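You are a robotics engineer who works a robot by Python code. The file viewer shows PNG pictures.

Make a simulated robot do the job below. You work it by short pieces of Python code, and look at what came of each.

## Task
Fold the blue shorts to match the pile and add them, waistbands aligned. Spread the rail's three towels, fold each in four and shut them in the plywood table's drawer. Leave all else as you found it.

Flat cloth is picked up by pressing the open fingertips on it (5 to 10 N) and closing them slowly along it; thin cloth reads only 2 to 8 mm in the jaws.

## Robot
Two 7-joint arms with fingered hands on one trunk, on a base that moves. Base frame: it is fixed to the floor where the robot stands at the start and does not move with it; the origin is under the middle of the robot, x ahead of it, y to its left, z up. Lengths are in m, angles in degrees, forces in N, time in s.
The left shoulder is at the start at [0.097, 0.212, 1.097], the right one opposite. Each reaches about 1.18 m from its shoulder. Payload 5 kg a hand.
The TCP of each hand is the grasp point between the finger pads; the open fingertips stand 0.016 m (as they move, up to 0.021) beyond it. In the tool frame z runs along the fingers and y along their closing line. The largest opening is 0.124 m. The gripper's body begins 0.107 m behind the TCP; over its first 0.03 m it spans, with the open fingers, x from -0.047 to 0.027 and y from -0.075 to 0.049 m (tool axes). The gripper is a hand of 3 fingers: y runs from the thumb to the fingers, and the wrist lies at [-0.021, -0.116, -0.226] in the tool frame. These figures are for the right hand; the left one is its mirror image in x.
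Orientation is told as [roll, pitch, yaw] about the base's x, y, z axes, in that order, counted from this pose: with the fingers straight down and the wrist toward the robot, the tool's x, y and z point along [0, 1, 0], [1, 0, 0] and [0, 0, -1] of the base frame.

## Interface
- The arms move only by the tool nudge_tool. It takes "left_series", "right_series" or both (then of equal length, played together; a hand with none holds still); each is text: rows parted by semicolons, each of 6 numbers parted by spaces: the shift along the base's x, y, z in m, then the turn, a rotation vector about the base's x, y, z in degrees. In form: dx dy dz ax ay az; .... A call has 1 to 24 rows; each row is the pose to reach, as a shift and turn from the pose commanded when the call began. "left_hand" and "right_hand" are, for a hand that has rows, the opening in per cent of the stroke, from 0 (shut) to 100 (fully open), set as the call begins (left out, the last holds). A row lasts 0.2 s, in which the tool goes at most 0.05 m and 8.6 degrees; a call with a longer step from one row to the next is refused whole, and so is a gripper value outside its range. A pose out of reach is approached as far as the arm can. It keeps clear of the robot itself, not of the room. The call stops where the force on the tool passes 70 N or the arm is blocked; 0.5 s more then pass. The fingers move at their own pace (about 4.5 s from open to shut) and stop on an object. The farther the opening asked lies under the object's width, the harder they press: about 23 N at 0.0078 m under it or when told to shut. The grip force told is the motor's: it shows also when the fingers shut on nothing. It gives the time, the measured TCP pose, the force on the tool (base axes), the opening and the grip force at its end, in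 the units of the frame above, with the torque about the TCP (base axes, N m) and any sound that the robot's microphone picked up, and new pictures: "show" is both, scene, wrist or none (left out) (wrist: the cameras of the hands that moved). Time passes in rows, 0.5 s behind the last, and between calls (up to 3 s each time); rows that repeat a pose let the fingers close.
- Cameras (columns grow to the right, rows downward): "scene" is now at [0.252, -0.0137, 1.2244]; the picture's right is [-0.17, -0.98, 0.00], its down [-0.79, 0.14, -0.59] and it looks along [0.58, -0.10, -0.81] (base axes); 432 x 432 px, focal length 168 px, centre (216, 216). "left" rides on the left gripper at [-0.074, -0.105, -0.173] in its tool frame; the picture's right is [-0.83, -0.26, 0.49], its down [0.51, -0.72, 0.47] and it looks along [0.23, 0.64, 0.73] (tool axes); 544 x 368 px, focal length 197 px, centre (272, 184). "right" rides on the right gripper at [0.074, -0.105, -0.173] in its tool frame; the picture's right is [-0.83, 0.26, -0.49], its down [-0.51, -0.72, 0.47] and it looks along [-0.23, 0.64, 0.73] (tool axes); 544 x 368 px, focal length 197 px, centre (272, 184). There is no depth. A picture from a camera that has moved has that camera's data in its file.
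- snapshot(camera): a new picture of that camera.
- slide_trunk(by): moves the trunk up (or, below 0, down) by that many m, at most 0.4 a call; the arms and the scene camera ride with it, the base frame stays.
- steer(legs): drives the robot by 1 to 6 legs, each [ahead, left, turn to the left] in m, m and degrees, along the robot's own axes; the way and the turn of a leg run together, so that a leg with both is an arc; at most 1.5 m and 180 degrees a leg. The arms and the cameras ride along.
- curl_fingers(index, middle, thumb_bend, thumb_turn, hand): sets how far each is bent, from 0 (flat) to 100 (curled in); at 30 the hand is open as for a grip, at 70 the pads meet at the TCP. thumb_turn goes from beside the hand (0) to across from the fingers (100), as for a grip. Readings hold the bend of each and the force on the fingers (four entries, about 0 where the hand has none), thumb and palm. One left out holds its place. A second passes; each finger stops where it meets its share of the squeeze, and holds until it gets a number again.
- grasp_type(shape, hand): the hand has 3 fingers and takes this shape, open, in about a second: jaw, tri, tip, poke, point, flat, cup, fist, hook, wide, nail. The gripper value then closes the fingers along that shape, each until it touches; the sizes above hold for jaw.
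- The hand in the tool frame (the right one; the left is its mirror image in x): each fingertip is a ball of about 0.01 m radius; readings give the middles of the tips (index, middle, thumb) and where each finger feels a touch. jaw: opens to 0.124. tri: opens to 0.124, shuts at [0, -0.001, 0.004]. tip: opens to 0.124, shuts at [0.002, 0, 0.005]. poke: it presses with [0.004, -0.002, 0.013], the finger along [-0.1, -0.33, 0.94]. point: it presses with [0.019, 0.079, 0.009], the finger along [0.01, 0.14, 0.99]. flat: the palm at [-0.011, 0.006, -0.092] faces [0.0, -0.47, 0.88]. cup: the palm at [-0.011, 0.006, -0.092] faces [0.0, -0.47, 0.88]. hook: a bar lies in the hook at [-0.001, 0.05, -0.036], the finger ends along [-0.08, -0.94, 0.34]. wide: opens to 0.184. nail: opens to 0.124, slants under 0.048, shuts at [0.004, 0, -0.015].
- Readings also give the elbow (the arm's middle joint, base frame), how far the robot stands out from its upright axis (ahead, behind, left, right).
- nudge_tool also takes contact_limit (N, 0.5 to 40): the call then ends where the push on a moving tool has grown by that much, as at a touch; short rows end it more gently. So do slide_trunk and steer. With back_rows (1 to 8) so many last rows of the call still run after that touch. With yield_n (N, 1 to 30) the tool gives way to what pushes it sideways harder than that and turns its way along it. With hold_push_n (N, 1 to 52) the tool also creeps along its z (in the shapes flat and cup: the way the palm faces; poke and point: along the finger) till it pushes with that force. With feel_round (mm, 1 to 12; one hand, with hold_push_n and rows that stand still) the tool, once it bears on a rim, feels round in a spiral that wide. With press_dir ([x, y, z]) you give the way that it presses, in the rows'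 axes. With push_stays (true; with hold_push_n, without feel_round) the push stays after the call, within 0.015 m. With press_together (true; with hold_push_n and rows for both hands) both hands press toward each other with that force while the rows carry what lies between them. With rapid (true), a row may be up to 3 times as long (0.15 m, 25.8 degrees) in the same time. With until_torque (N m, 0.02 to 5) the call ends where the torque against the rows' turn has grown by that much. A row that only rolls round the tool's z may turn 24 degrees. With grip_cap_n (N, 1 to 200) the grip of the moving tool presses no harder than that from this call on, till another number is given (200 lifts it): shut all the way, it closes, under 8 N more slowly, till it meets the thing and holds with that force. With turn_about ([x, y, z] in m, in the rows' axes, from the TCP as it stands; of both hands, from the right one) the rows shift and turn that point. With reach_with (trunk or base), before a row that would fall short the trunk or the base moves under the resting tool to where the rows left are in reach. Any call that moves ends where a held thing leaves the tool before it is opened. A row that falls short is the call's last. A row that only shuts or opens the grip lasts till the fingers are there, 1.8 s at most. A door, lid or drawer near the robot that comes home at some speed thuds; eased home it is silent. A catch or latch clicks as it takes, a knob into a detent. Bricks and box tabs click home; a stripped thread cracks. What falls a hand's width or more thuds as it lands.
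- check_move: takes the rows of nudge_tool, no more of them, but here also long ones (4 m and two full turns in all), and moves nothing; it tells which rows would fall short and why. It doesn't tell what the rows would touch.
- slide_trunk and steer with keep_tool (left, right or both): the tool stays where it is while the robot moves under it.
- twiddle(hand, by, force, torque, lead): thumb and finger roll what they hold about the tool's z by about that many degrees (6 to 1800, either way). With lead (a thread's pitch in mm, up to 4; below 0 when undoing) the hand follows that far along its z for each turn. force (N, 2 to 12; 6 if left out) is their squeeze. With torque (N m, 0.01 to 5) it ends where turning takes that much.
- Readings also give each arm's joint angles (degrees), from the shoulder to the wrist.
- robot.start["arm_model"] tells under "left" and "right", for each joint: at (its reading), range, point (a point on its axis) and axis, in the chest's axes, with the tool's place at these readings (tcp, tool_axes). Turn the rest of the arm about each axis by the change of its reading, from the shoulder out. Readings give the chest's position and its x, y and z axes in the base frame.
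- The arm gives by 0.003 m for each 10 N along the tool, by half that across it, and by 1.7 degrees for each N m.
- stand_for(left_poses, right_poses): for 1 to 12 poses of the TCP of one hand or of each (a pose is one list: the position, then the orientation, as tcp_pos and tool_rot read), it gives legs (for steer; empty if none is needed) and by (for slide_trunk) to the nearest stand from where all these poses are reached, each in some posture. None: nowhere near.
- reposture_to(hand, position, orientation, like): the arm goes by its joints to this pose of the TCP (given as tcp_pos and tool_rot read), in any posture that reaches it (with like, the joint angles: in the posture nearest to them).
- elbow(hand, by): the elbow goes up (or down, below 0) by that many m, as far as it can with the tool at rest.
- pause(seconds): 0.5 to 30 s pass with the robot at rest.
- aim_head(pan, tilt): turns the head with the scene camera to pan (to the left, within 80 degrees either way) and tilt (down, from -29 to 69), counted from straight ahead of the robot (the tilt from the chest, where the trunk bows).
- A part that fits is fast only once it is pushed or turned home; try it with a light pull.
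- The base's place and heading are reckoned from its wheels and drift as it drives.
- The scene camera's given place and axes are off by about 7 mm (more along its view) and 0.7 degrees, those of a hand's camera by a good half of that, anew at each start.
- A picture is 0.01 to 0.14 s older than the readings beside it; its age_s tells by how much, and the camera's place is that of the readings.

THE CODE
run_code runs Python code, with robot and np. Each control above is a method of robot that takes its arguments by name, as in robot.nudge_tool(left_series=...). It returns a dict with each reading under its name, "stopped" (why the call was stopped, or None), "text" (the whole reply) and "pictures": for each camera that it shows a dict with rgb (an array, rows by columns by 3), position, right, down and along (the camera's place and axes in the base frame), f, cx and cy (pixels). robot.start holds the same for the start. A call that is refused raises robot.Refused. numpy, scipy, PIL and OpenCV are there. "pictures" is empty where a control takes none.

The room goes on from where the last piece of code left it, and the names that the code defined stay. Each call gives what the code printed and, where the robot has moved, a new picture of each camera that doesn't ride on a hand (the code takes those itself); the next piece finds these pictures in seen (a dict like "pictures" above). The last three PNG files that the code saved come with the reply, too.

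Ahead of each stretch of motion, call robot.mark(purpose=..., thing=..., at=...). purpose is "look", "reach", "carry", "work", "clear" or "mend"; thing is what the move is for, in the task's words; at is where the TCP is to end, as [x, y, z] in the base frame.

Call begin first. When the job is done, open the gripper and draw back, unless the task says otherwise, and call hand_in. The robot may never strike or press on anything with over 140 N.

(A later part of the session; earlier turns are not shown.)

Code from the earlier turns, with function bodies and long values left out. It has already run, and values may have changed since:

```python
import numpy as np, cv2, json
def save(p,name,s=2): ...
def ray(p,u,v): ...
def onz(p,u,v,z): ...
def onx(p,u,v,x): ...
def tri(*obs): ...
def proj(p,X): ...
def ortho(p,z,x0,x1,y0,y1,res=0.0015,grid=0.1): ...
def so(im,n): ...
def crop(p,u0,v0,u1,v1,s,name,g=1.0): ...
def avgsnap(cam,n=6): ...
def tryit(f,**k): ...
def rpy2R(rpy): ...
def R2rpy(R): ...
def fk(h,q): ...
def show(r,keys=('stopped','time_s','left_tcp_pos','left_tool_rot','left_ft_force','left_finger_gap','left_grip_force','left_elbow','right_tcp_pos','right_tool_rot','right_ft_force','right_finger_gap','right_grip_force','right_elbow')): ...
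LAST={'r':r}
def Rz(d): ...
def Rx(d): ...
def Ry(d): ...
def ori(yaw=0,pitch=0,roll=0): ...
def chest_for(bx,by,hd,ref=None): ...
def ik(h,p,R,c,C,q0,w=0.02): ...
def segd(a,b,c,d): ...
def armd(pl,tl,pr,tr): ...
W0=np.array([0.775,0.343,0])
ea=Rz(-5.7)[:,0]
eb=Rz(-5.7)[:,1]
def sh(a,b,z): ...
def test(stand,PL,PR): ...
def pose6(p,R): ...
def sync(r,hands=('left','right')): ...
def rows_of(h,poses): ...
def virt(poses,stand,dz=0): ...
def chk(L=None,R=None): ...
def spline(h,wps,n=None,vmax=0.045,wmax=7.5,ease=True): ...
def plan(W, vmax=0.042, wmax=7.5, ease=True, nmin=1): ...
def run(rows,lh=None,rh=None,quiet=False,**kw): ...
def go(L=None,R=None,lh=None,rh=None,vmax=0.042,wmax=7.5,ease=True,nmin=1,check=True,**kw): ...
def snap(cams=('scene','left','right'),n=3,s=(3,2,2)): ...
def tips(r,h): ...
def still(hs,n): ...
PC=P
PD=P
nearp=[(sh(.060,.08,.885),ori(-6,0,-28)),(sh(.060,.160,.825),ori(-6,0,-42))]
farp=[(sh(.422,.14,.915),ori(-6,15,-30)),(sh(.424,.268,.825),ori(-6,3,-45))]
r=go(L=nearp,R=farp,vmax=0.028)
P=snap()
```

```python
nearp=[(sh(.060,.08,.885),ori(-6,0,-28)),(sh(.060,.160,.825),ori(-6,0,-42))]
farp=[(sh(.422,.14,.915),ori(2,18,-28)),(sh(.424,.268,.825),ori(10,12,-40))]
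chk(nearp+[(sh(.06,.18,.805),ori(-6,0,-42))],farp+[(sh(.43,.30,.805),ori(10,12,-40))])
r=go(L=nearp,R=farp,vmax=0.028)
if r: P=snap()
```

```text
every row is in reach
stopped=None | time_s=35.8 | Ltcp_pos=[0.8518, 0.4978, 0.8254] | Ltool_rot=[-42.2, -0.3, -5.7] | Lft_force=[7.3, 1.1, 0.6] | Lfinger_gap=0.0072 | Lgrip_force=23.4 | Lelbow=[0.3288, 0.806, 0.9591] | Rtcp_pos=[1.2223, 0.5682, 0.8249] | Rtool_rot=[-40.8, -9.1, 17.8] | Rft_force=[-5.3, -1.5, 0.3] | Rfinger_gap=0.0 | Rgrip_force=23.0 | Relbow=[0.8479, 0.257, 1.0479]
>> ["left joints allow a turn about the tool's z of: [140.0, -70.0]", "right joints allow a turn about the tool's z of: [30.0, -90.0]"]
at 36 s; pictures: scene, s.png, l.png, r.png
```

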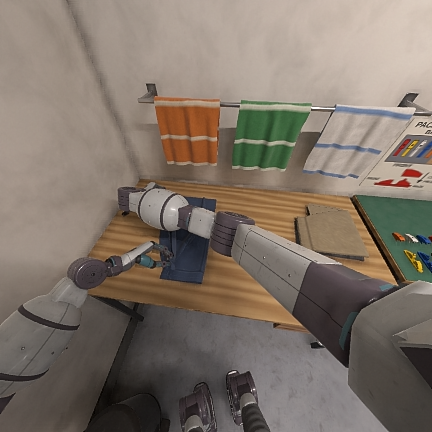

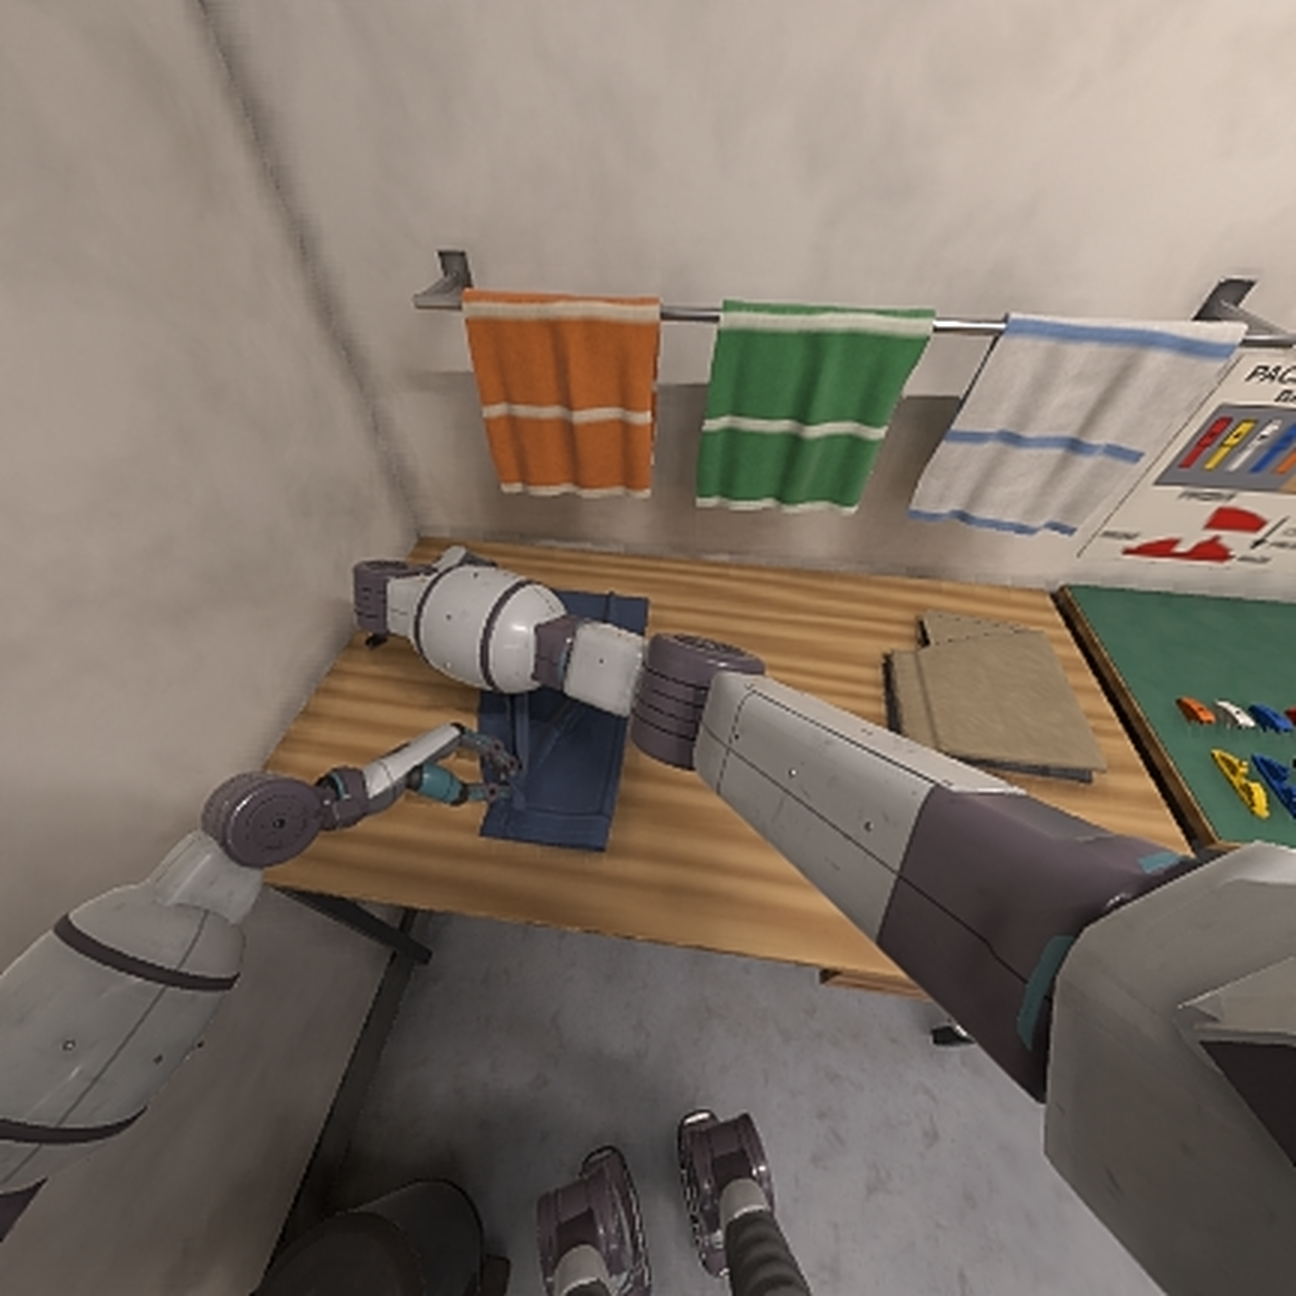

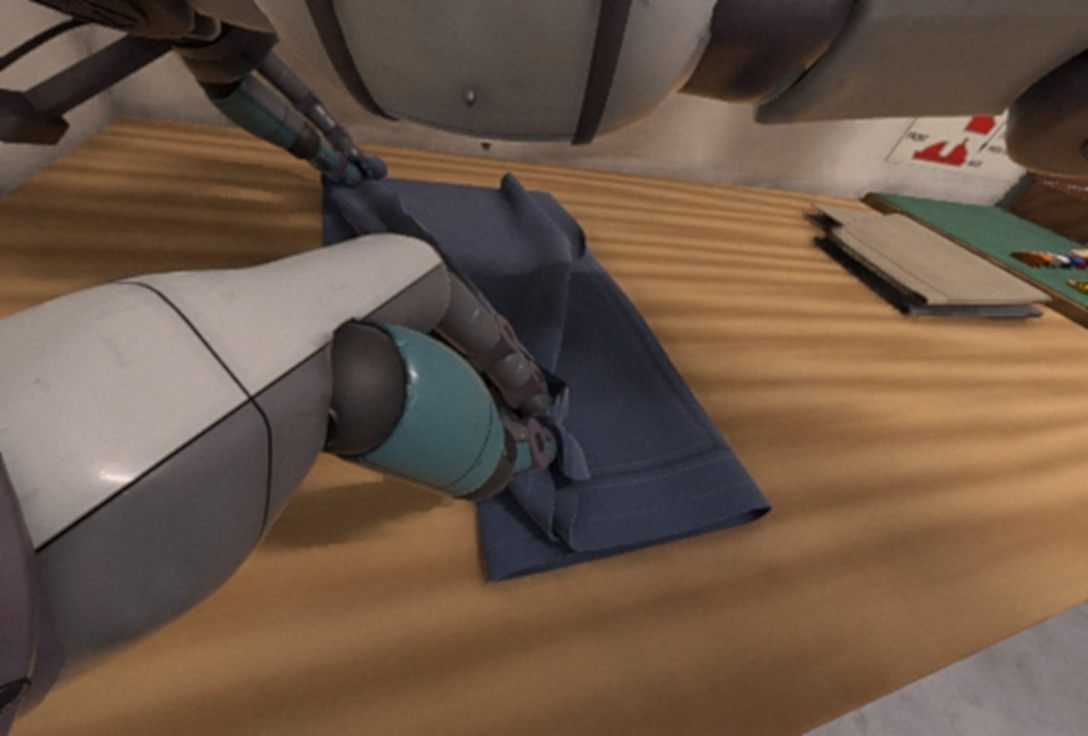

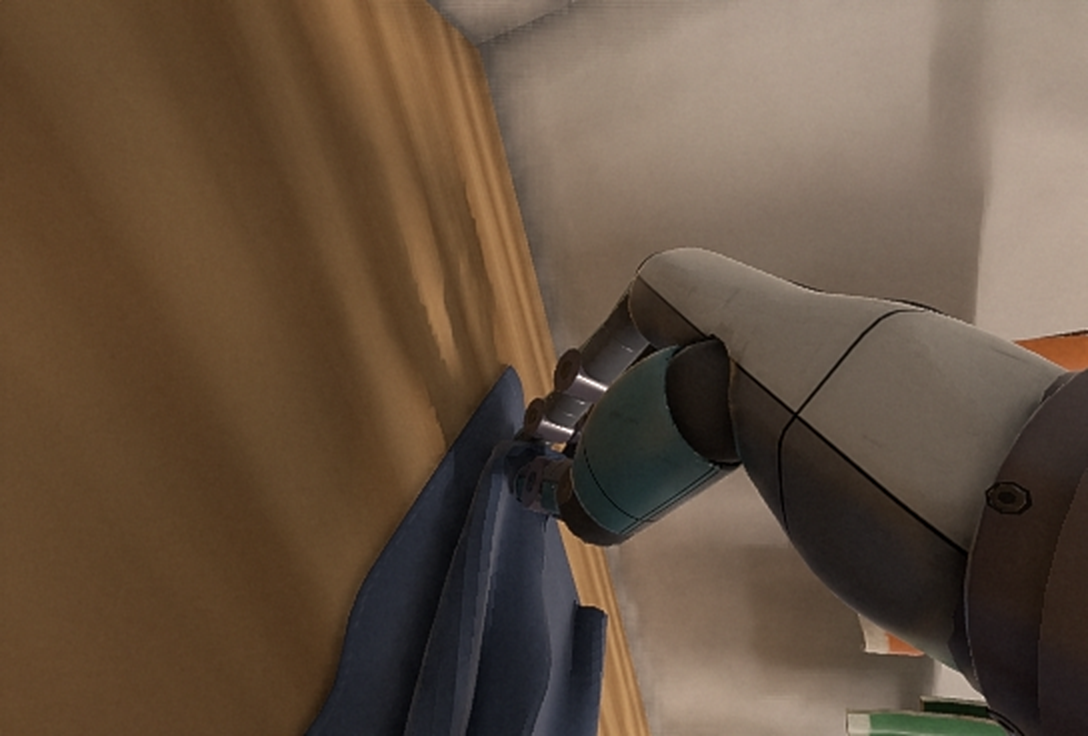

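```python
PE=P
La=avgsnap('left',8);Sa=avgsnap('scene',8);Ra=avgsnap('right',8)
crop(La,150,70,400,300,5,'a.png',0.6)
crop(Sa,140,180,240,295,9,'b.png',0.6)
so(np.hstack([ortho(Sa,0.787,0.7,1.35,0.2,0.7,0.0008),ortho(La,0.787,0.7,1.35,0.2,0.7,0.0008)]),'c.png')
```

```text
at 36 s; pictures: a.png, b.png, c.png
```

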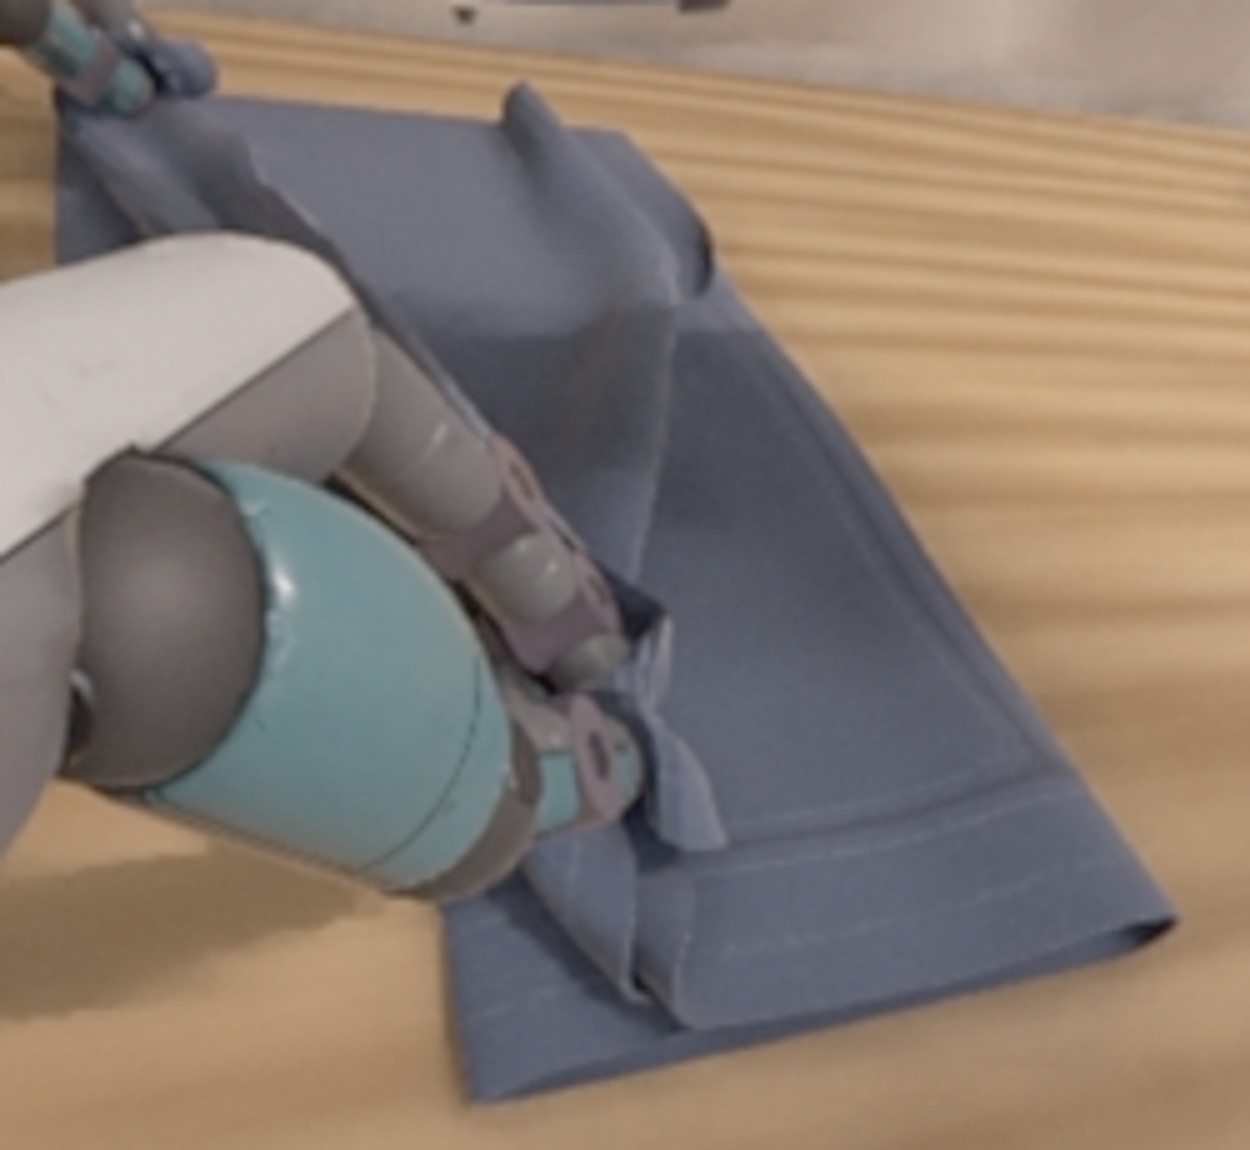

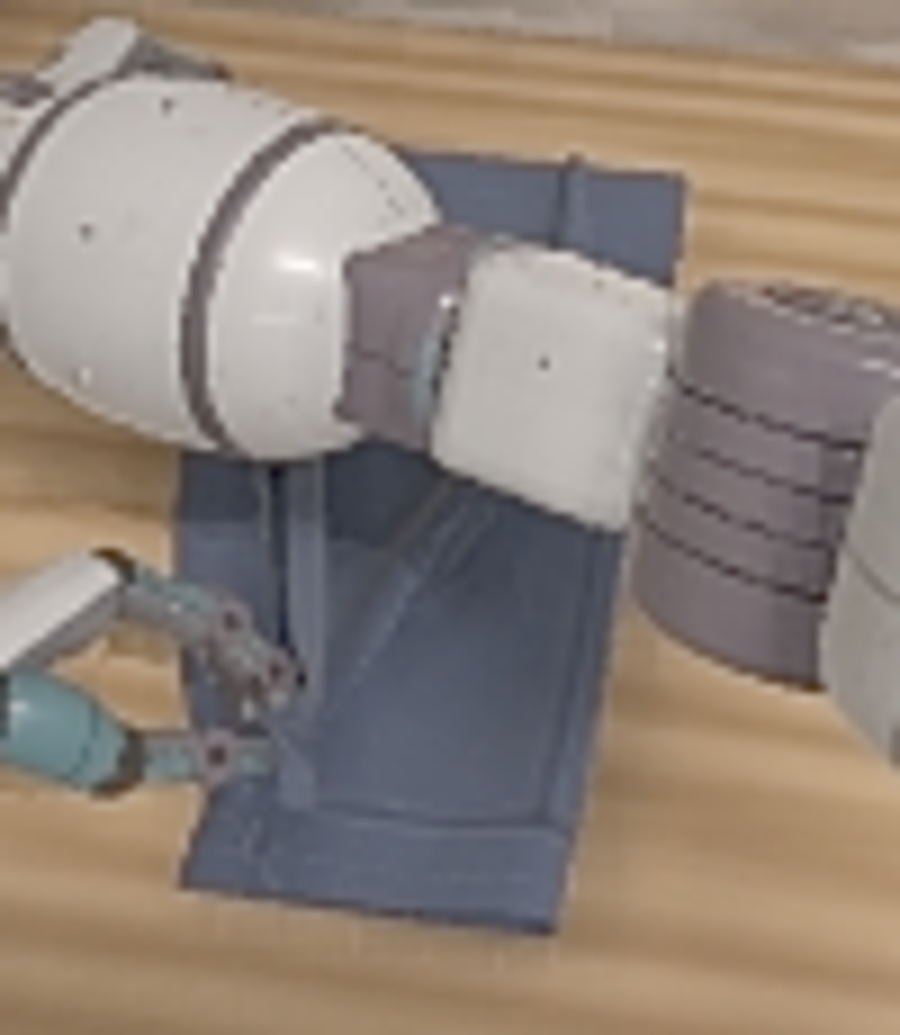

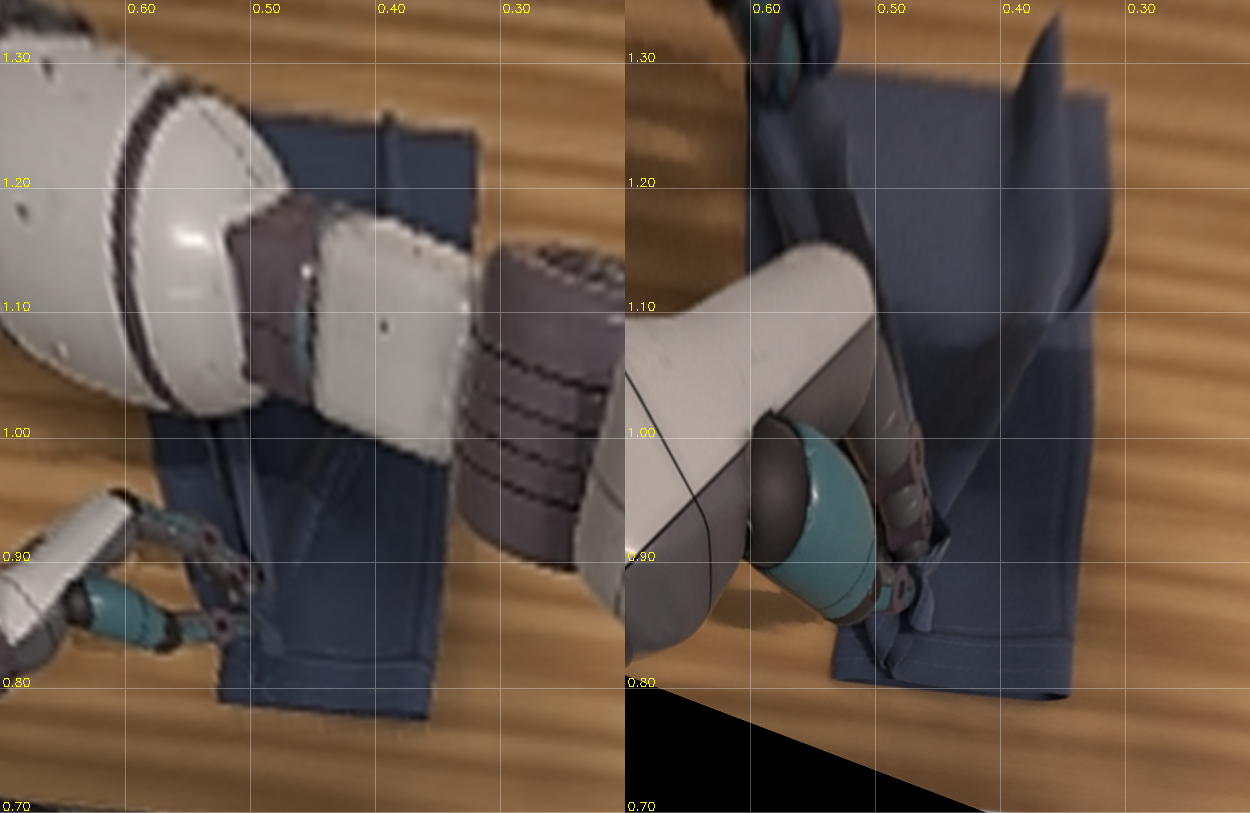

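```python
robot.mark(purpose="mend",thing="blue shorts",at=[float(v) for v in sh(.41,-.01,1.025)])
nearp=[(sh(.066,.07,.89),ori(-6,0,-32)),(sh(.068,-.03,.935),ori(-6,0,-20))]
farp=[(sh(.417,.13,.94),ori(2,20,-30)),(sh(.410,-.015,1.025),ori(-3,27,-20))]
r=go(L=nearp,R=farp,vmax=0.03)
if r: P=snap()
```

```text
stopped=None | time_s=38.8 | Ltcp_pos=[0.8394, 0.3061, 0.9352] | Ltool_rot=[-20.0, 0.1, -6.1] | Lft_force=[1.5, -0.2, -0.1] | Lfinger_gap=0.0072 | Lgrip_force=23.3 | Lelbow=[0.4901, 0.6951, 0.8992] | Rtcp_pos=[1.1823, 0.2874, 1.0249] | Rtool_rot=[-22.0, -25.2, 7.0] | Rft_force=[-0.7, -0.3, -0.5] | Rfinger_gap=0.0 | Rgrip_force=23.0 | Relbow=[0.859, -0.0801, 1.0442]
>> ["left joints allow a turn about the tool's z of: [130.0, -40.0]", "right joints allow a turn about the tool's z of: [40.0, -260.0]"]
at 41 s; pictures: scene, s.png, l.png, r.png
```

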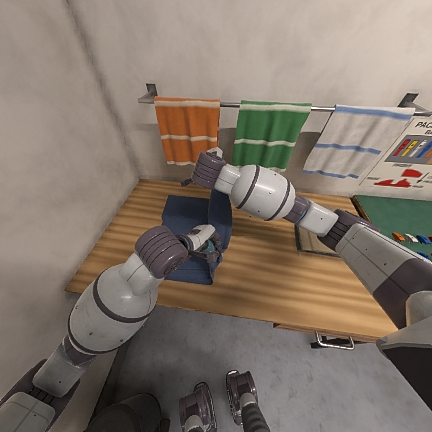

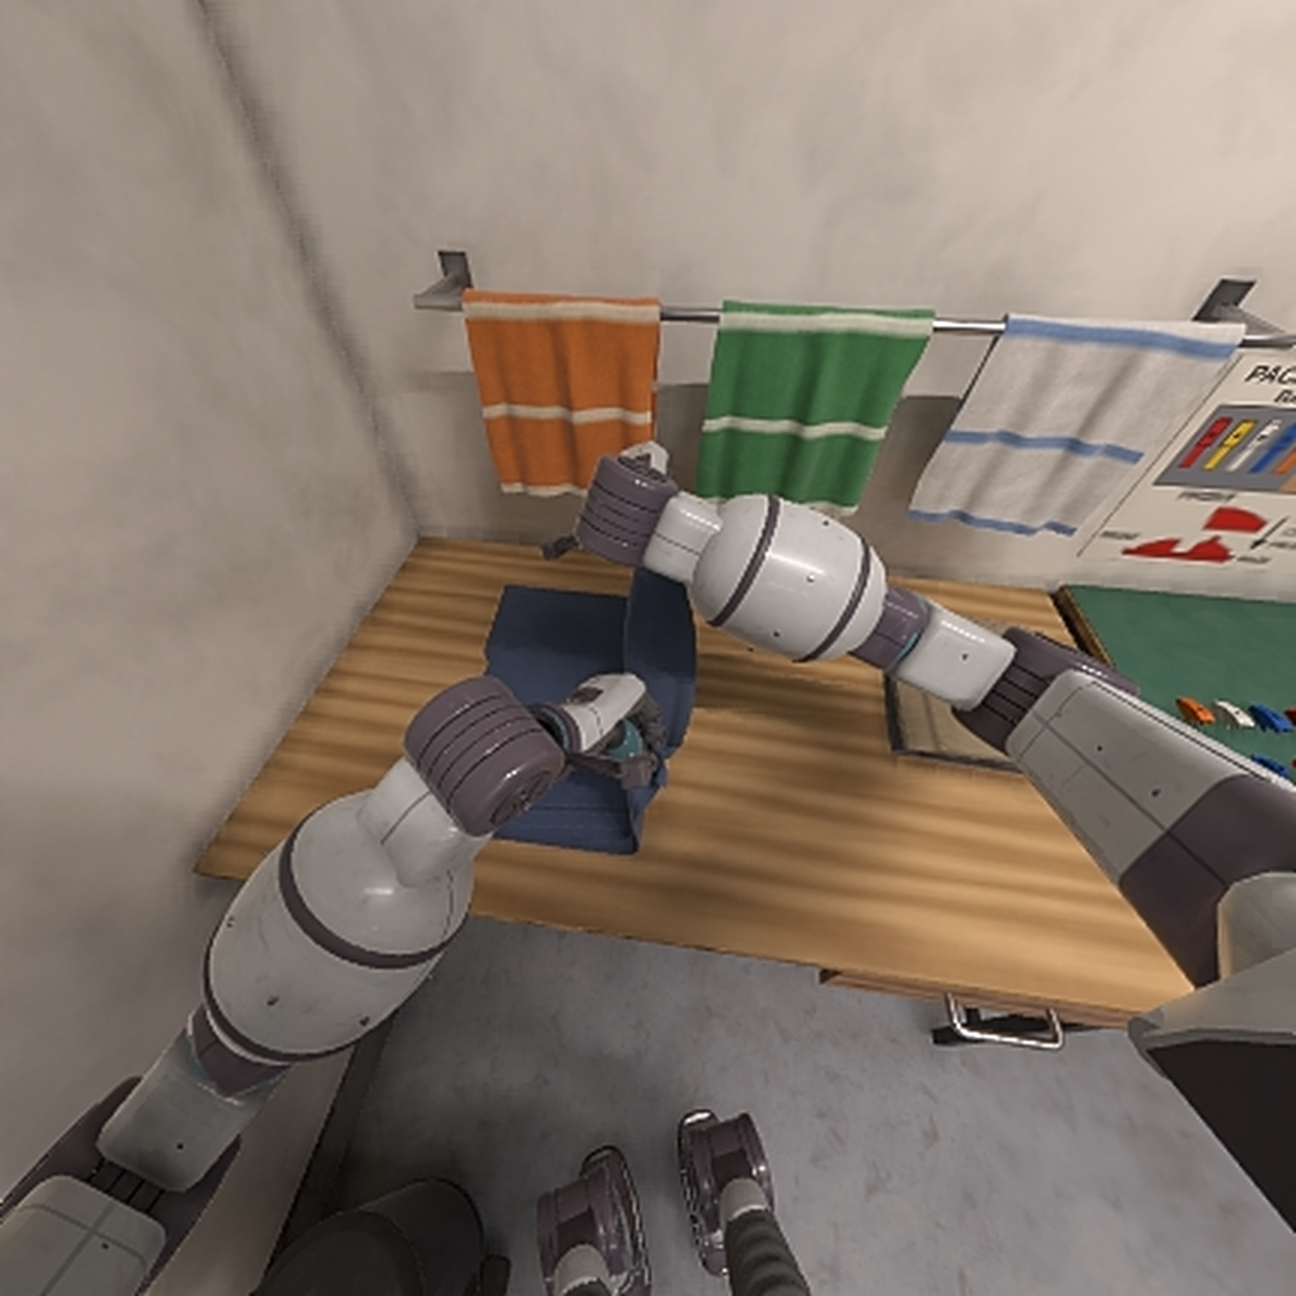

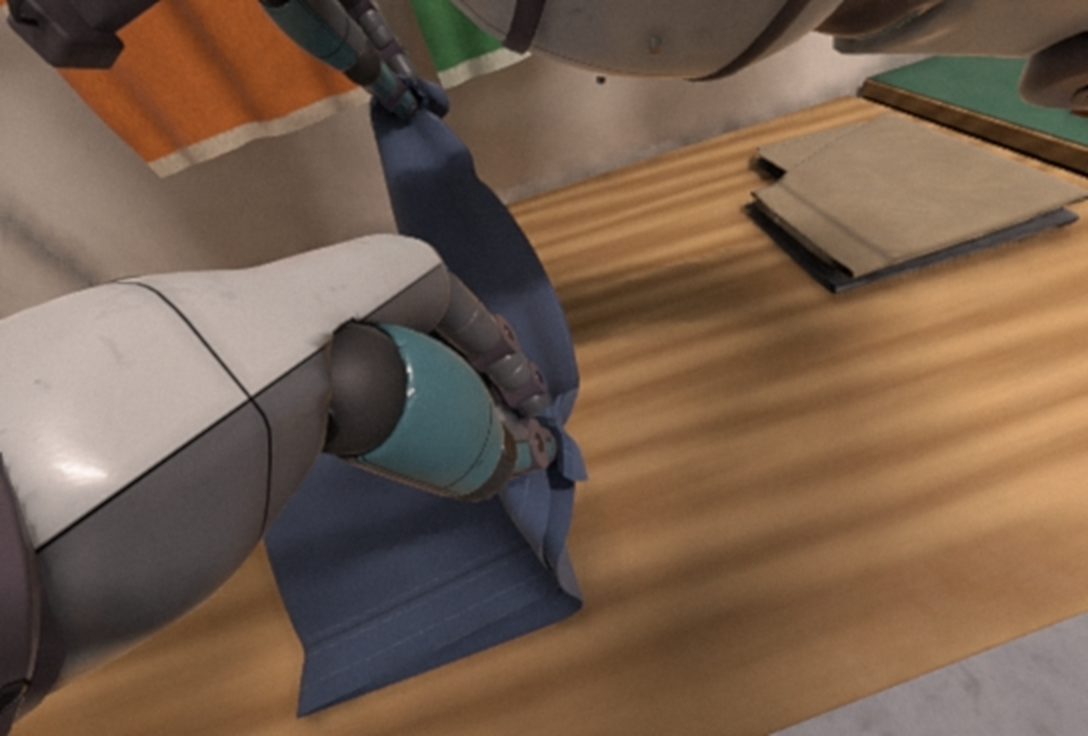

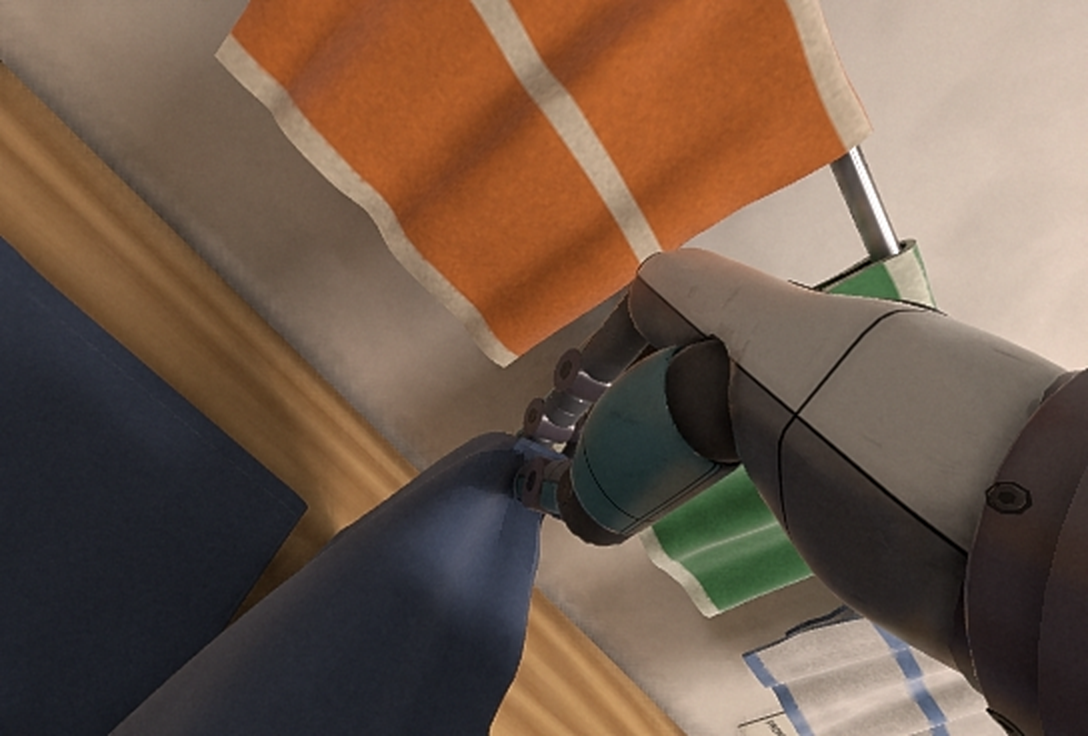

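```python
robot.mark(purpose="work",thing="blue shorts",at=[float(v) for v in sh(.428,.235,.812)])
nearp=[(sh(.064,.03,.912),ori(-6,0,-26)),(sh(.062,.08,.865),ori(-6,0,-36)),(sh(.062,.127,.812),ori(-6,0,-45))]
farp=[(sh(.414,.07,1.003),ori(0,24,-27)),(sh(.422,.155,.915),ori(4,18,-37)),(sh(.425,.235,.812),ori(6,10,-47))]
r=go(L=nearp,R=farp,vmax=0.025)
if r:
    La=avgsnap('left',8);Sa=avgsnap('scene',8);Ra=avgsnap('right',8)
    crop(La,150,60,420,320,4,'a.png',0.6)
    save(Ra,'r.png',2)
    so(np.hstack([ortho(Sa,0.787,0.7,1.35,0.2,0.7,0.0008),ortho(La,0.787,0.7,1.35,0.2,0.7,0.0008)]),'c.png')
```

```text
stopped=None | time_s=43.9 | Ltcp_pos=[0.8501, 0.4643, 0.8125] | Ltool_rot=[-45.2, -0.3, -5.9] | Lft_force=[6.9, 0.7, 2.2] | Lfinger_gap=0.0072 | Lgrip_force=23.1 | Lelbow=[0.3329, 0.792, 0.9451] | Rtcp_pos=[1.2203, 0.5342, 0.8112] | Rtool_rot=[-47.6, -6.7, 13.4] | Rft_force=[-4.8, -0.8, 1.5] | Rfinger_gap=0.0 | Rgrip_force=22.3 | Relbow=[0.8551, 0.2687, 1.068]
>> ["left joints allow a turn about the tool's z of: [130.0, -70.0]", "right joints allow a turn about the tool's z of: [30.0, -80.0]"]
at 44 s; pictures: scene, a.png, r.png, c.png
```

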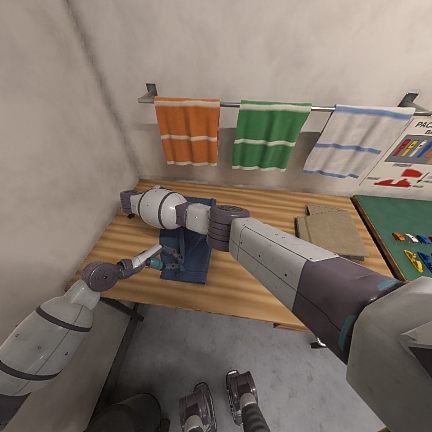

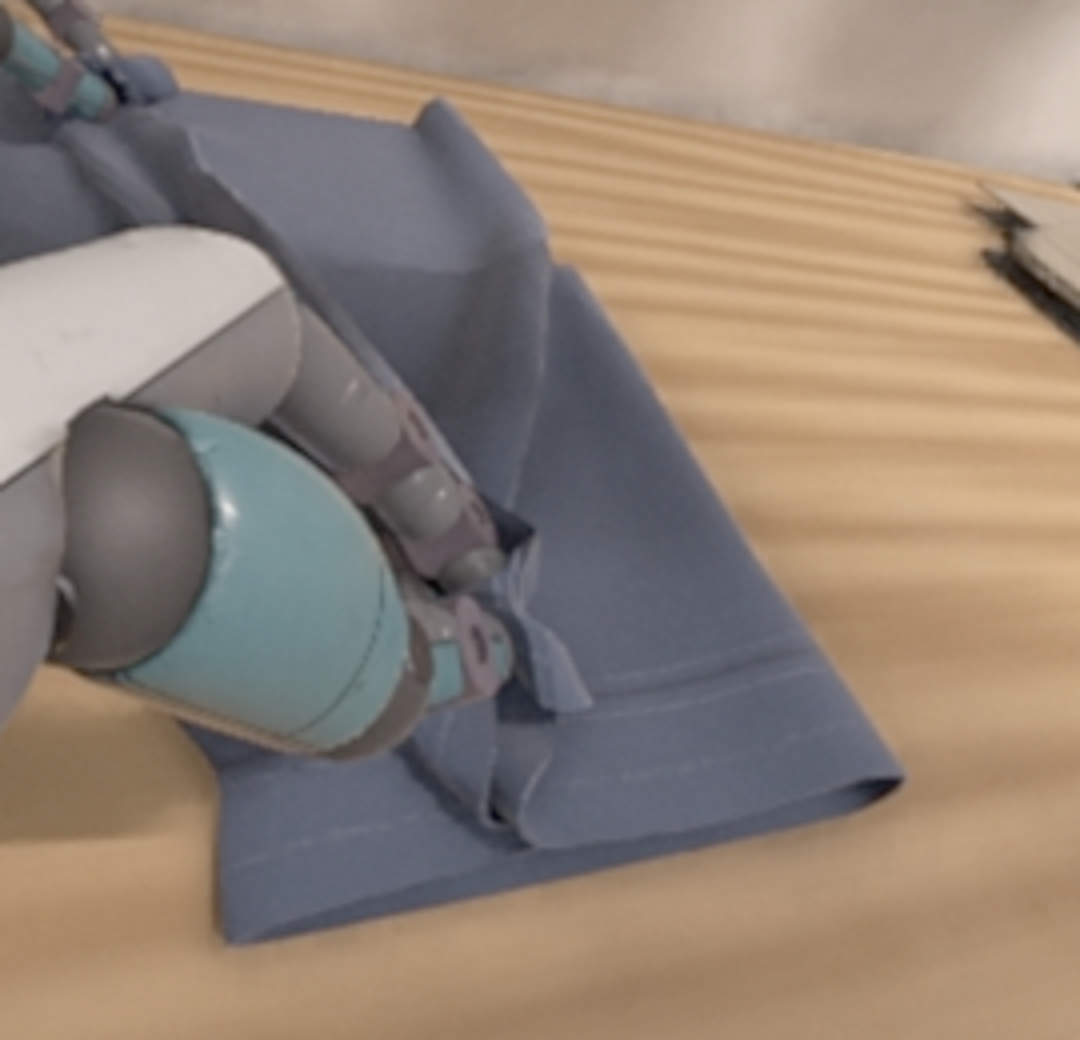

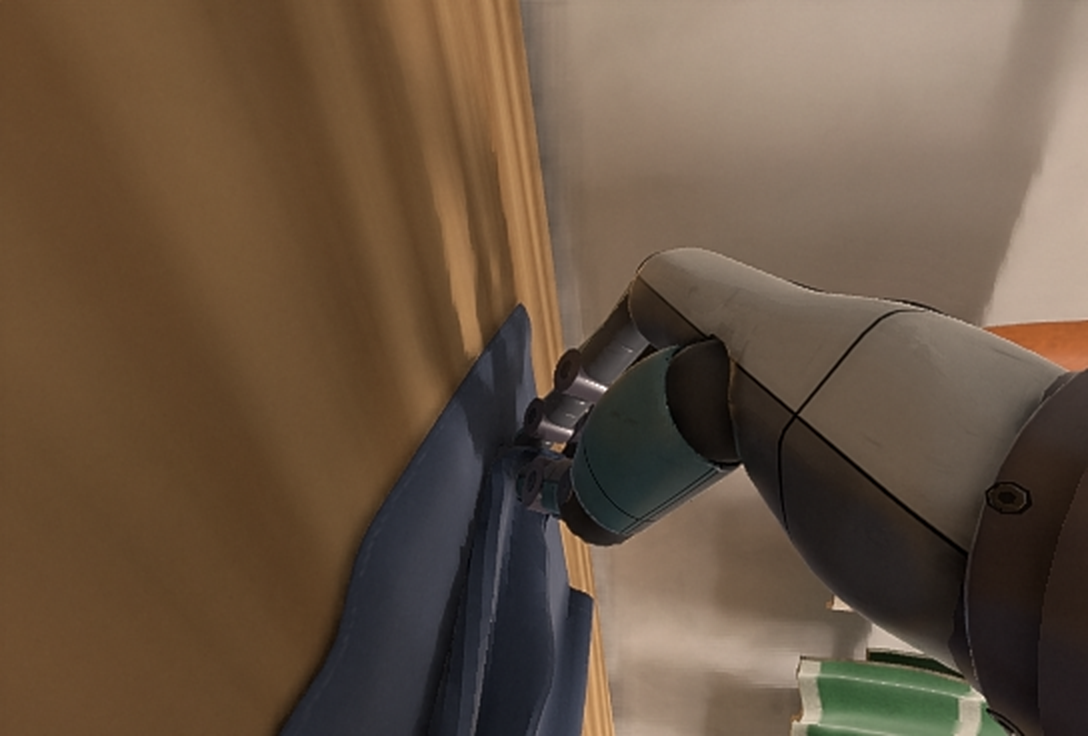

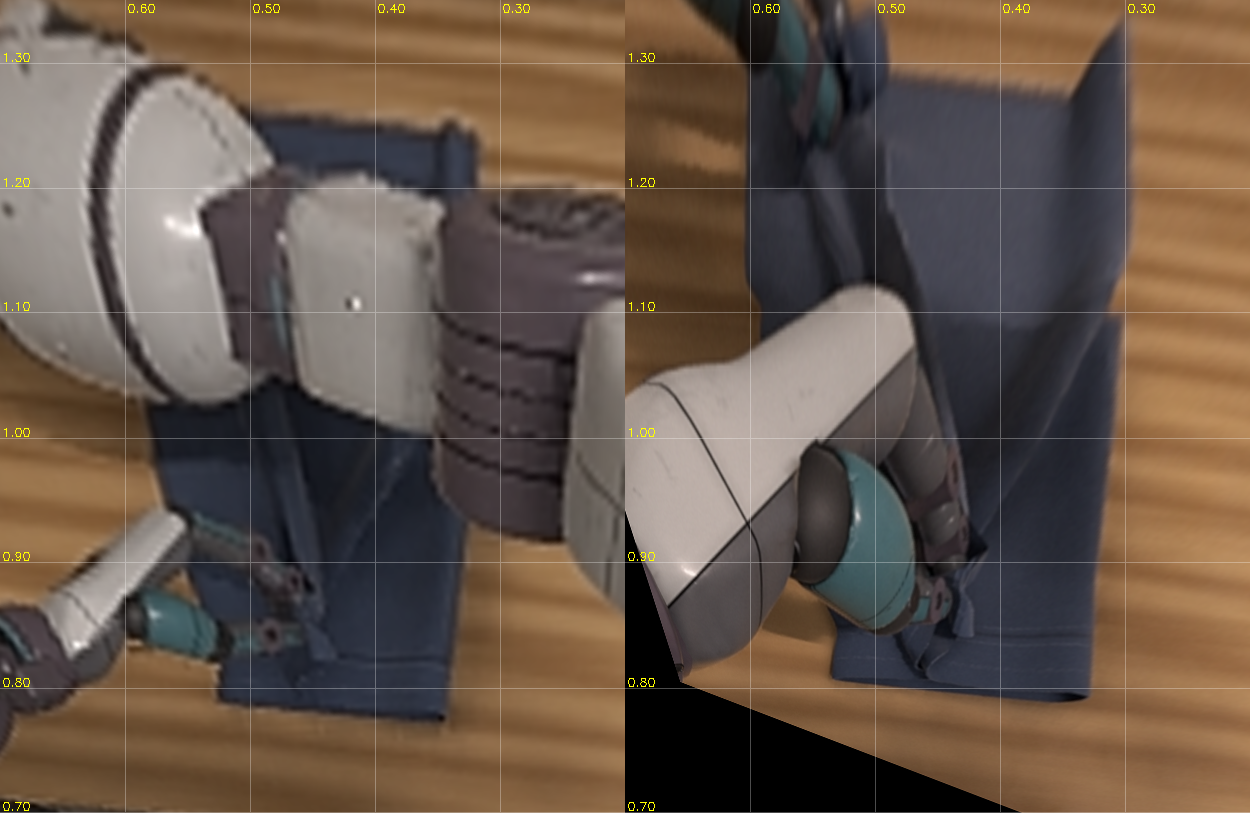

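```python
robot.mark(purpose="clear",thing="blue shorts",at=[float(v) for v in sh(.41,.30,.86)])
r=run(still(('left','right'),2),lh=40,rh=40)
nearp=[(sh(.062,.17,.818),ori(-6,0,-38)),(sh(.062,.205,.86),ori(-6,0,-22))]
farp=[(sh(.425,.28,.817),ori(6,10,-40)),(sh(.41,.31,.86),ori(4,10,-22))]
r=go(L=nearp,R=farp,vmax=0.02)
if r:
    La=avgsnap('left',8);Sa=avgsnap('scene',8);Ra=avgsnap('right',8)
    save(La,'l.png',2)
    save(Ra,'r.png',2)
    so(np.hstack([ortho(Sa,0.787,0.7,1.35,0.2,0.7,0.0008),ortho(La,0.787,0.7,1.35,0.2,0.7,0.0008)]),'c.png')
```

```text
stopped=None | time_s=46.1 | Ltcp_pos=[0.8503, 0.4644, 0.8127] | Ltool_rot=[-45.1, -0.3, -5.9] | Lft_force=[3.1, 0.2, 1.5] | Lfinger_gap=0.0496 | Lgrip_force=0.0 | Lelbow=[0.332, 0.791, 0.9448] | Rtcp_pos=[1.2205, 0.5339, 0.811] | Rtool_rot=[-47.6, -6.7, 13.4] | Rft_force=[-0.7, 0.3, 0.4] | Rfinger_gap=0.0492 | Rgrip_force=0.1 | Relbow=[0.8549, 0.268, 1.0669]
>> ["left joints allow a turn about the tool's z of: [130.0, -70.0]", "right joints allow a turn about the tool's z of: [30.0, -80.0]"]
stopped=None | time_s=47.9 | Ltcp_pos=[0.8571, 0.5413, 0.8597] | Ltool_rot=[-22.0, 0.0, -5.8] | Lft_force=[1.3, -0.1, 0.3] | Lfinger_gap=0.0492 | Lgrip_force=0.0 | Lelbow=[0.3539, 0.8379, 0.9891] | Rtcp_pos=[1.2143, 0.6109, 0.8596] | Rtool_rot=[-21.9, -9.4, 7.7] | Rft_force=[0.0, 0.0, -0.1] | Rfinger_gap=0.0492 | Rgrip_force=0.2 | Relbow=[0.896, 0.2471, 1.1229]
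>> ["left joints allow a turn about the tool's z of: [130.0, -70.0]", "right joints allow a turn about the tool's z of: [40.0, -100.0]"]
at 48 s; pictures: scene, l.png, r.png, c.png
```

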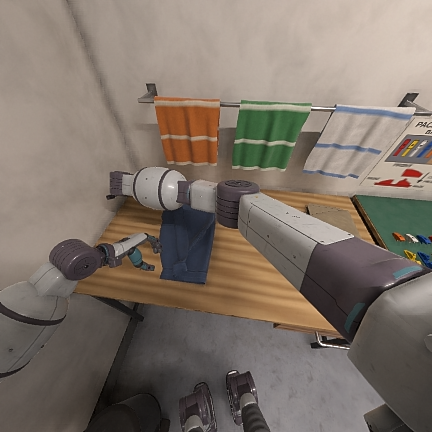

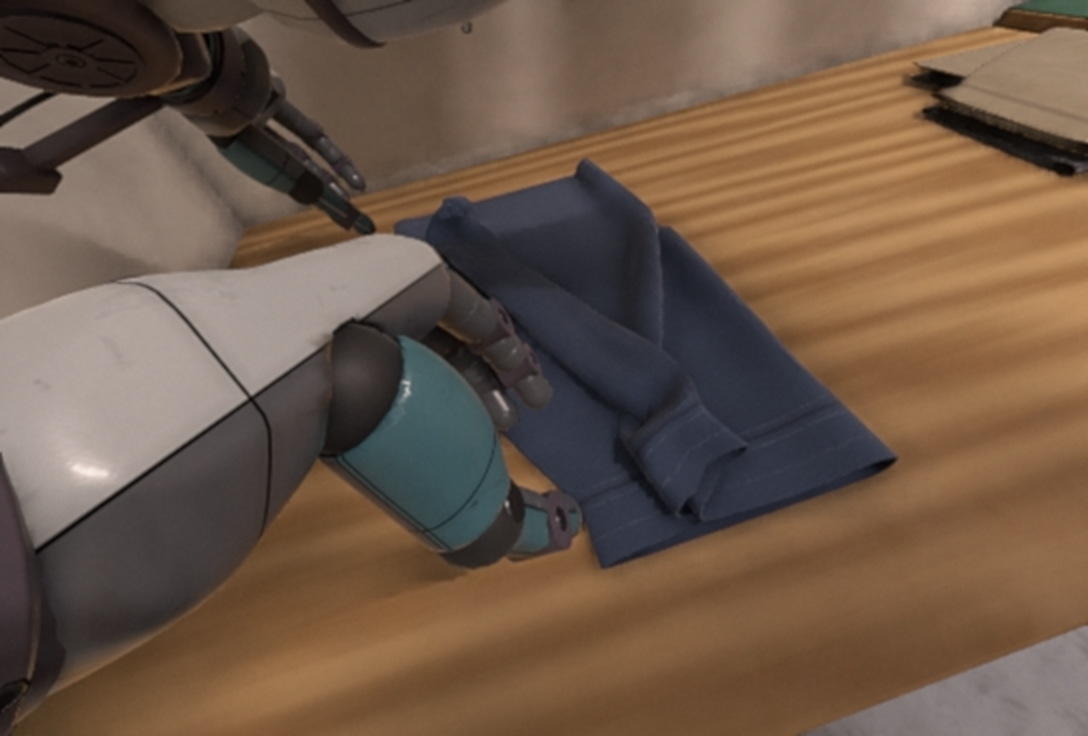

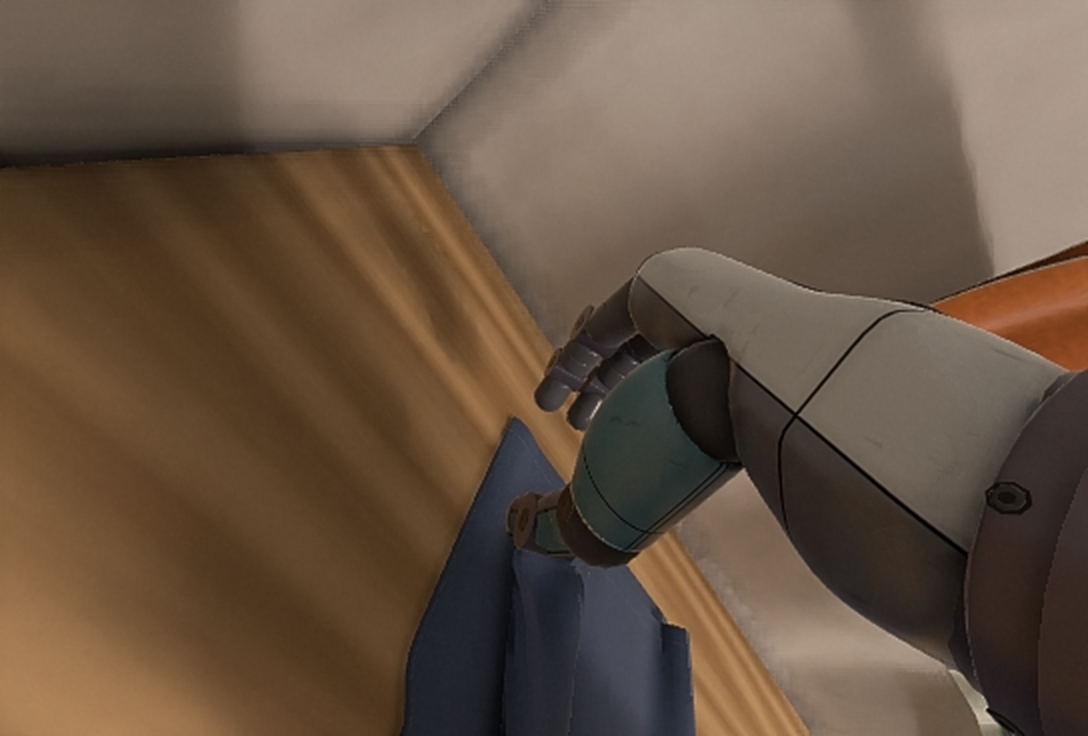

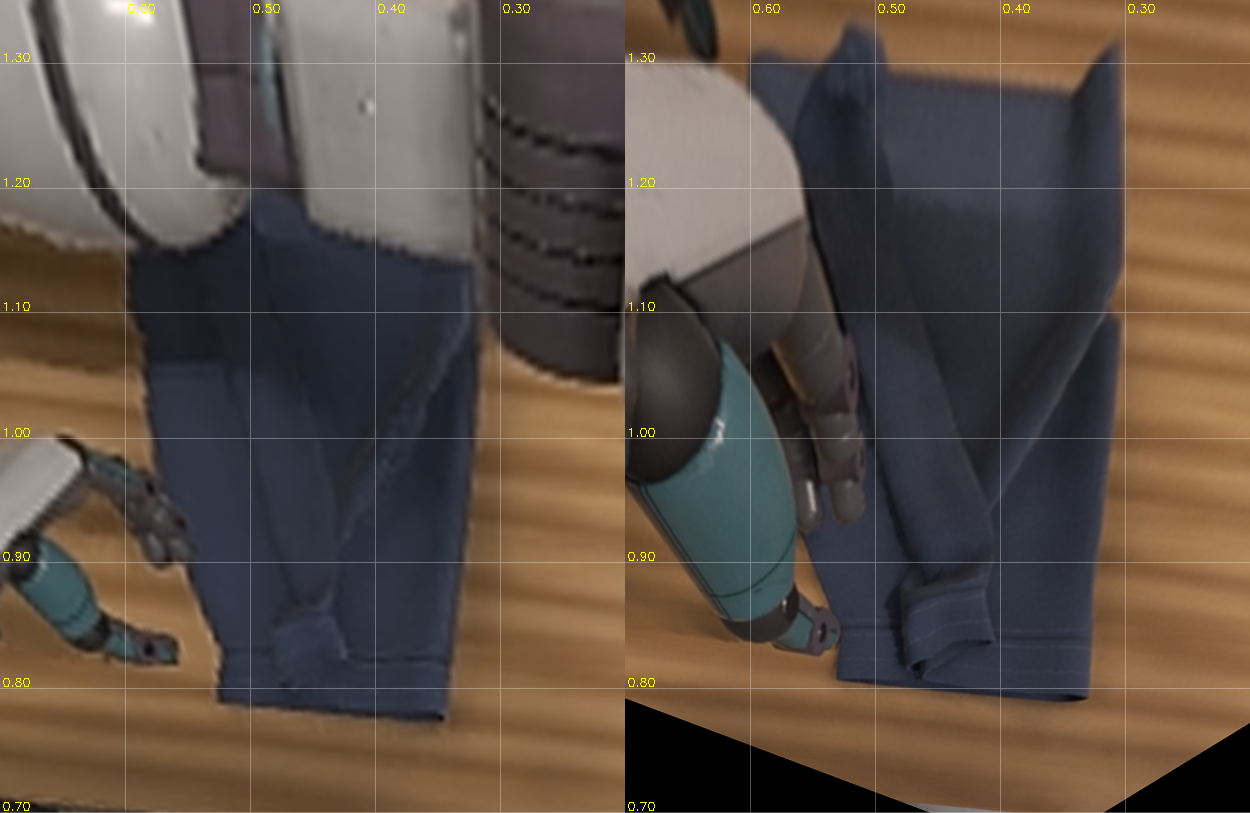

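```python
PF={'scene':Sa,'left':La,'right':Ra}
crop(La,190,65,460,300,4.5,'a.png',0.6)
crop(Sa,150,195,225,290,11,'b.png',0.6)
crop(Ra,190,190,370,368,5,'c.png',0.5)
def uvz(p,x,y,z): return proj(p,[x,y,z])
u,v=uvz(Sa,0.823,0.425,0.787)
print('flap corner',tri((Sa,u,v),(La,747/2,448/2)))
u,v=uvz(Sa,0.775,0.343,0.787)
print('fold corner',tri((Sa,u,v),(La,897/2,460/2)))
u,v=uvz(Sa,0.79,0.525,0.787)
print('waist L corner',tri((Sa,u,v),(La,604/2,568/2)))
print('hem L corner',tri((Ra,514/2,417/2),(La,396/2,224/2)))
print('ridge top',tri((Ra,688/2,628/2),(La,585/2,159/2)))
```

```text
flap corner (array([0.822 , 0.4205, 0.8086]), [0.007, 0.007])
fold corner (array([0.7815, 0.341 , 0.7942]), [0.0085, 0.0085])
waist L corner (array([0.8045, 0.5308, 0.7653]), [0.0069, 0.0069])
hem L corner (array([1.2818, 0.5954, 0.7981]), [0.0002, 0.0002])
ridge top (array([1.2474, 0.3359, 0.8182]), [0.0006, 0.0006])
at 48 s; pictures: a.png, b.png, c.png
```

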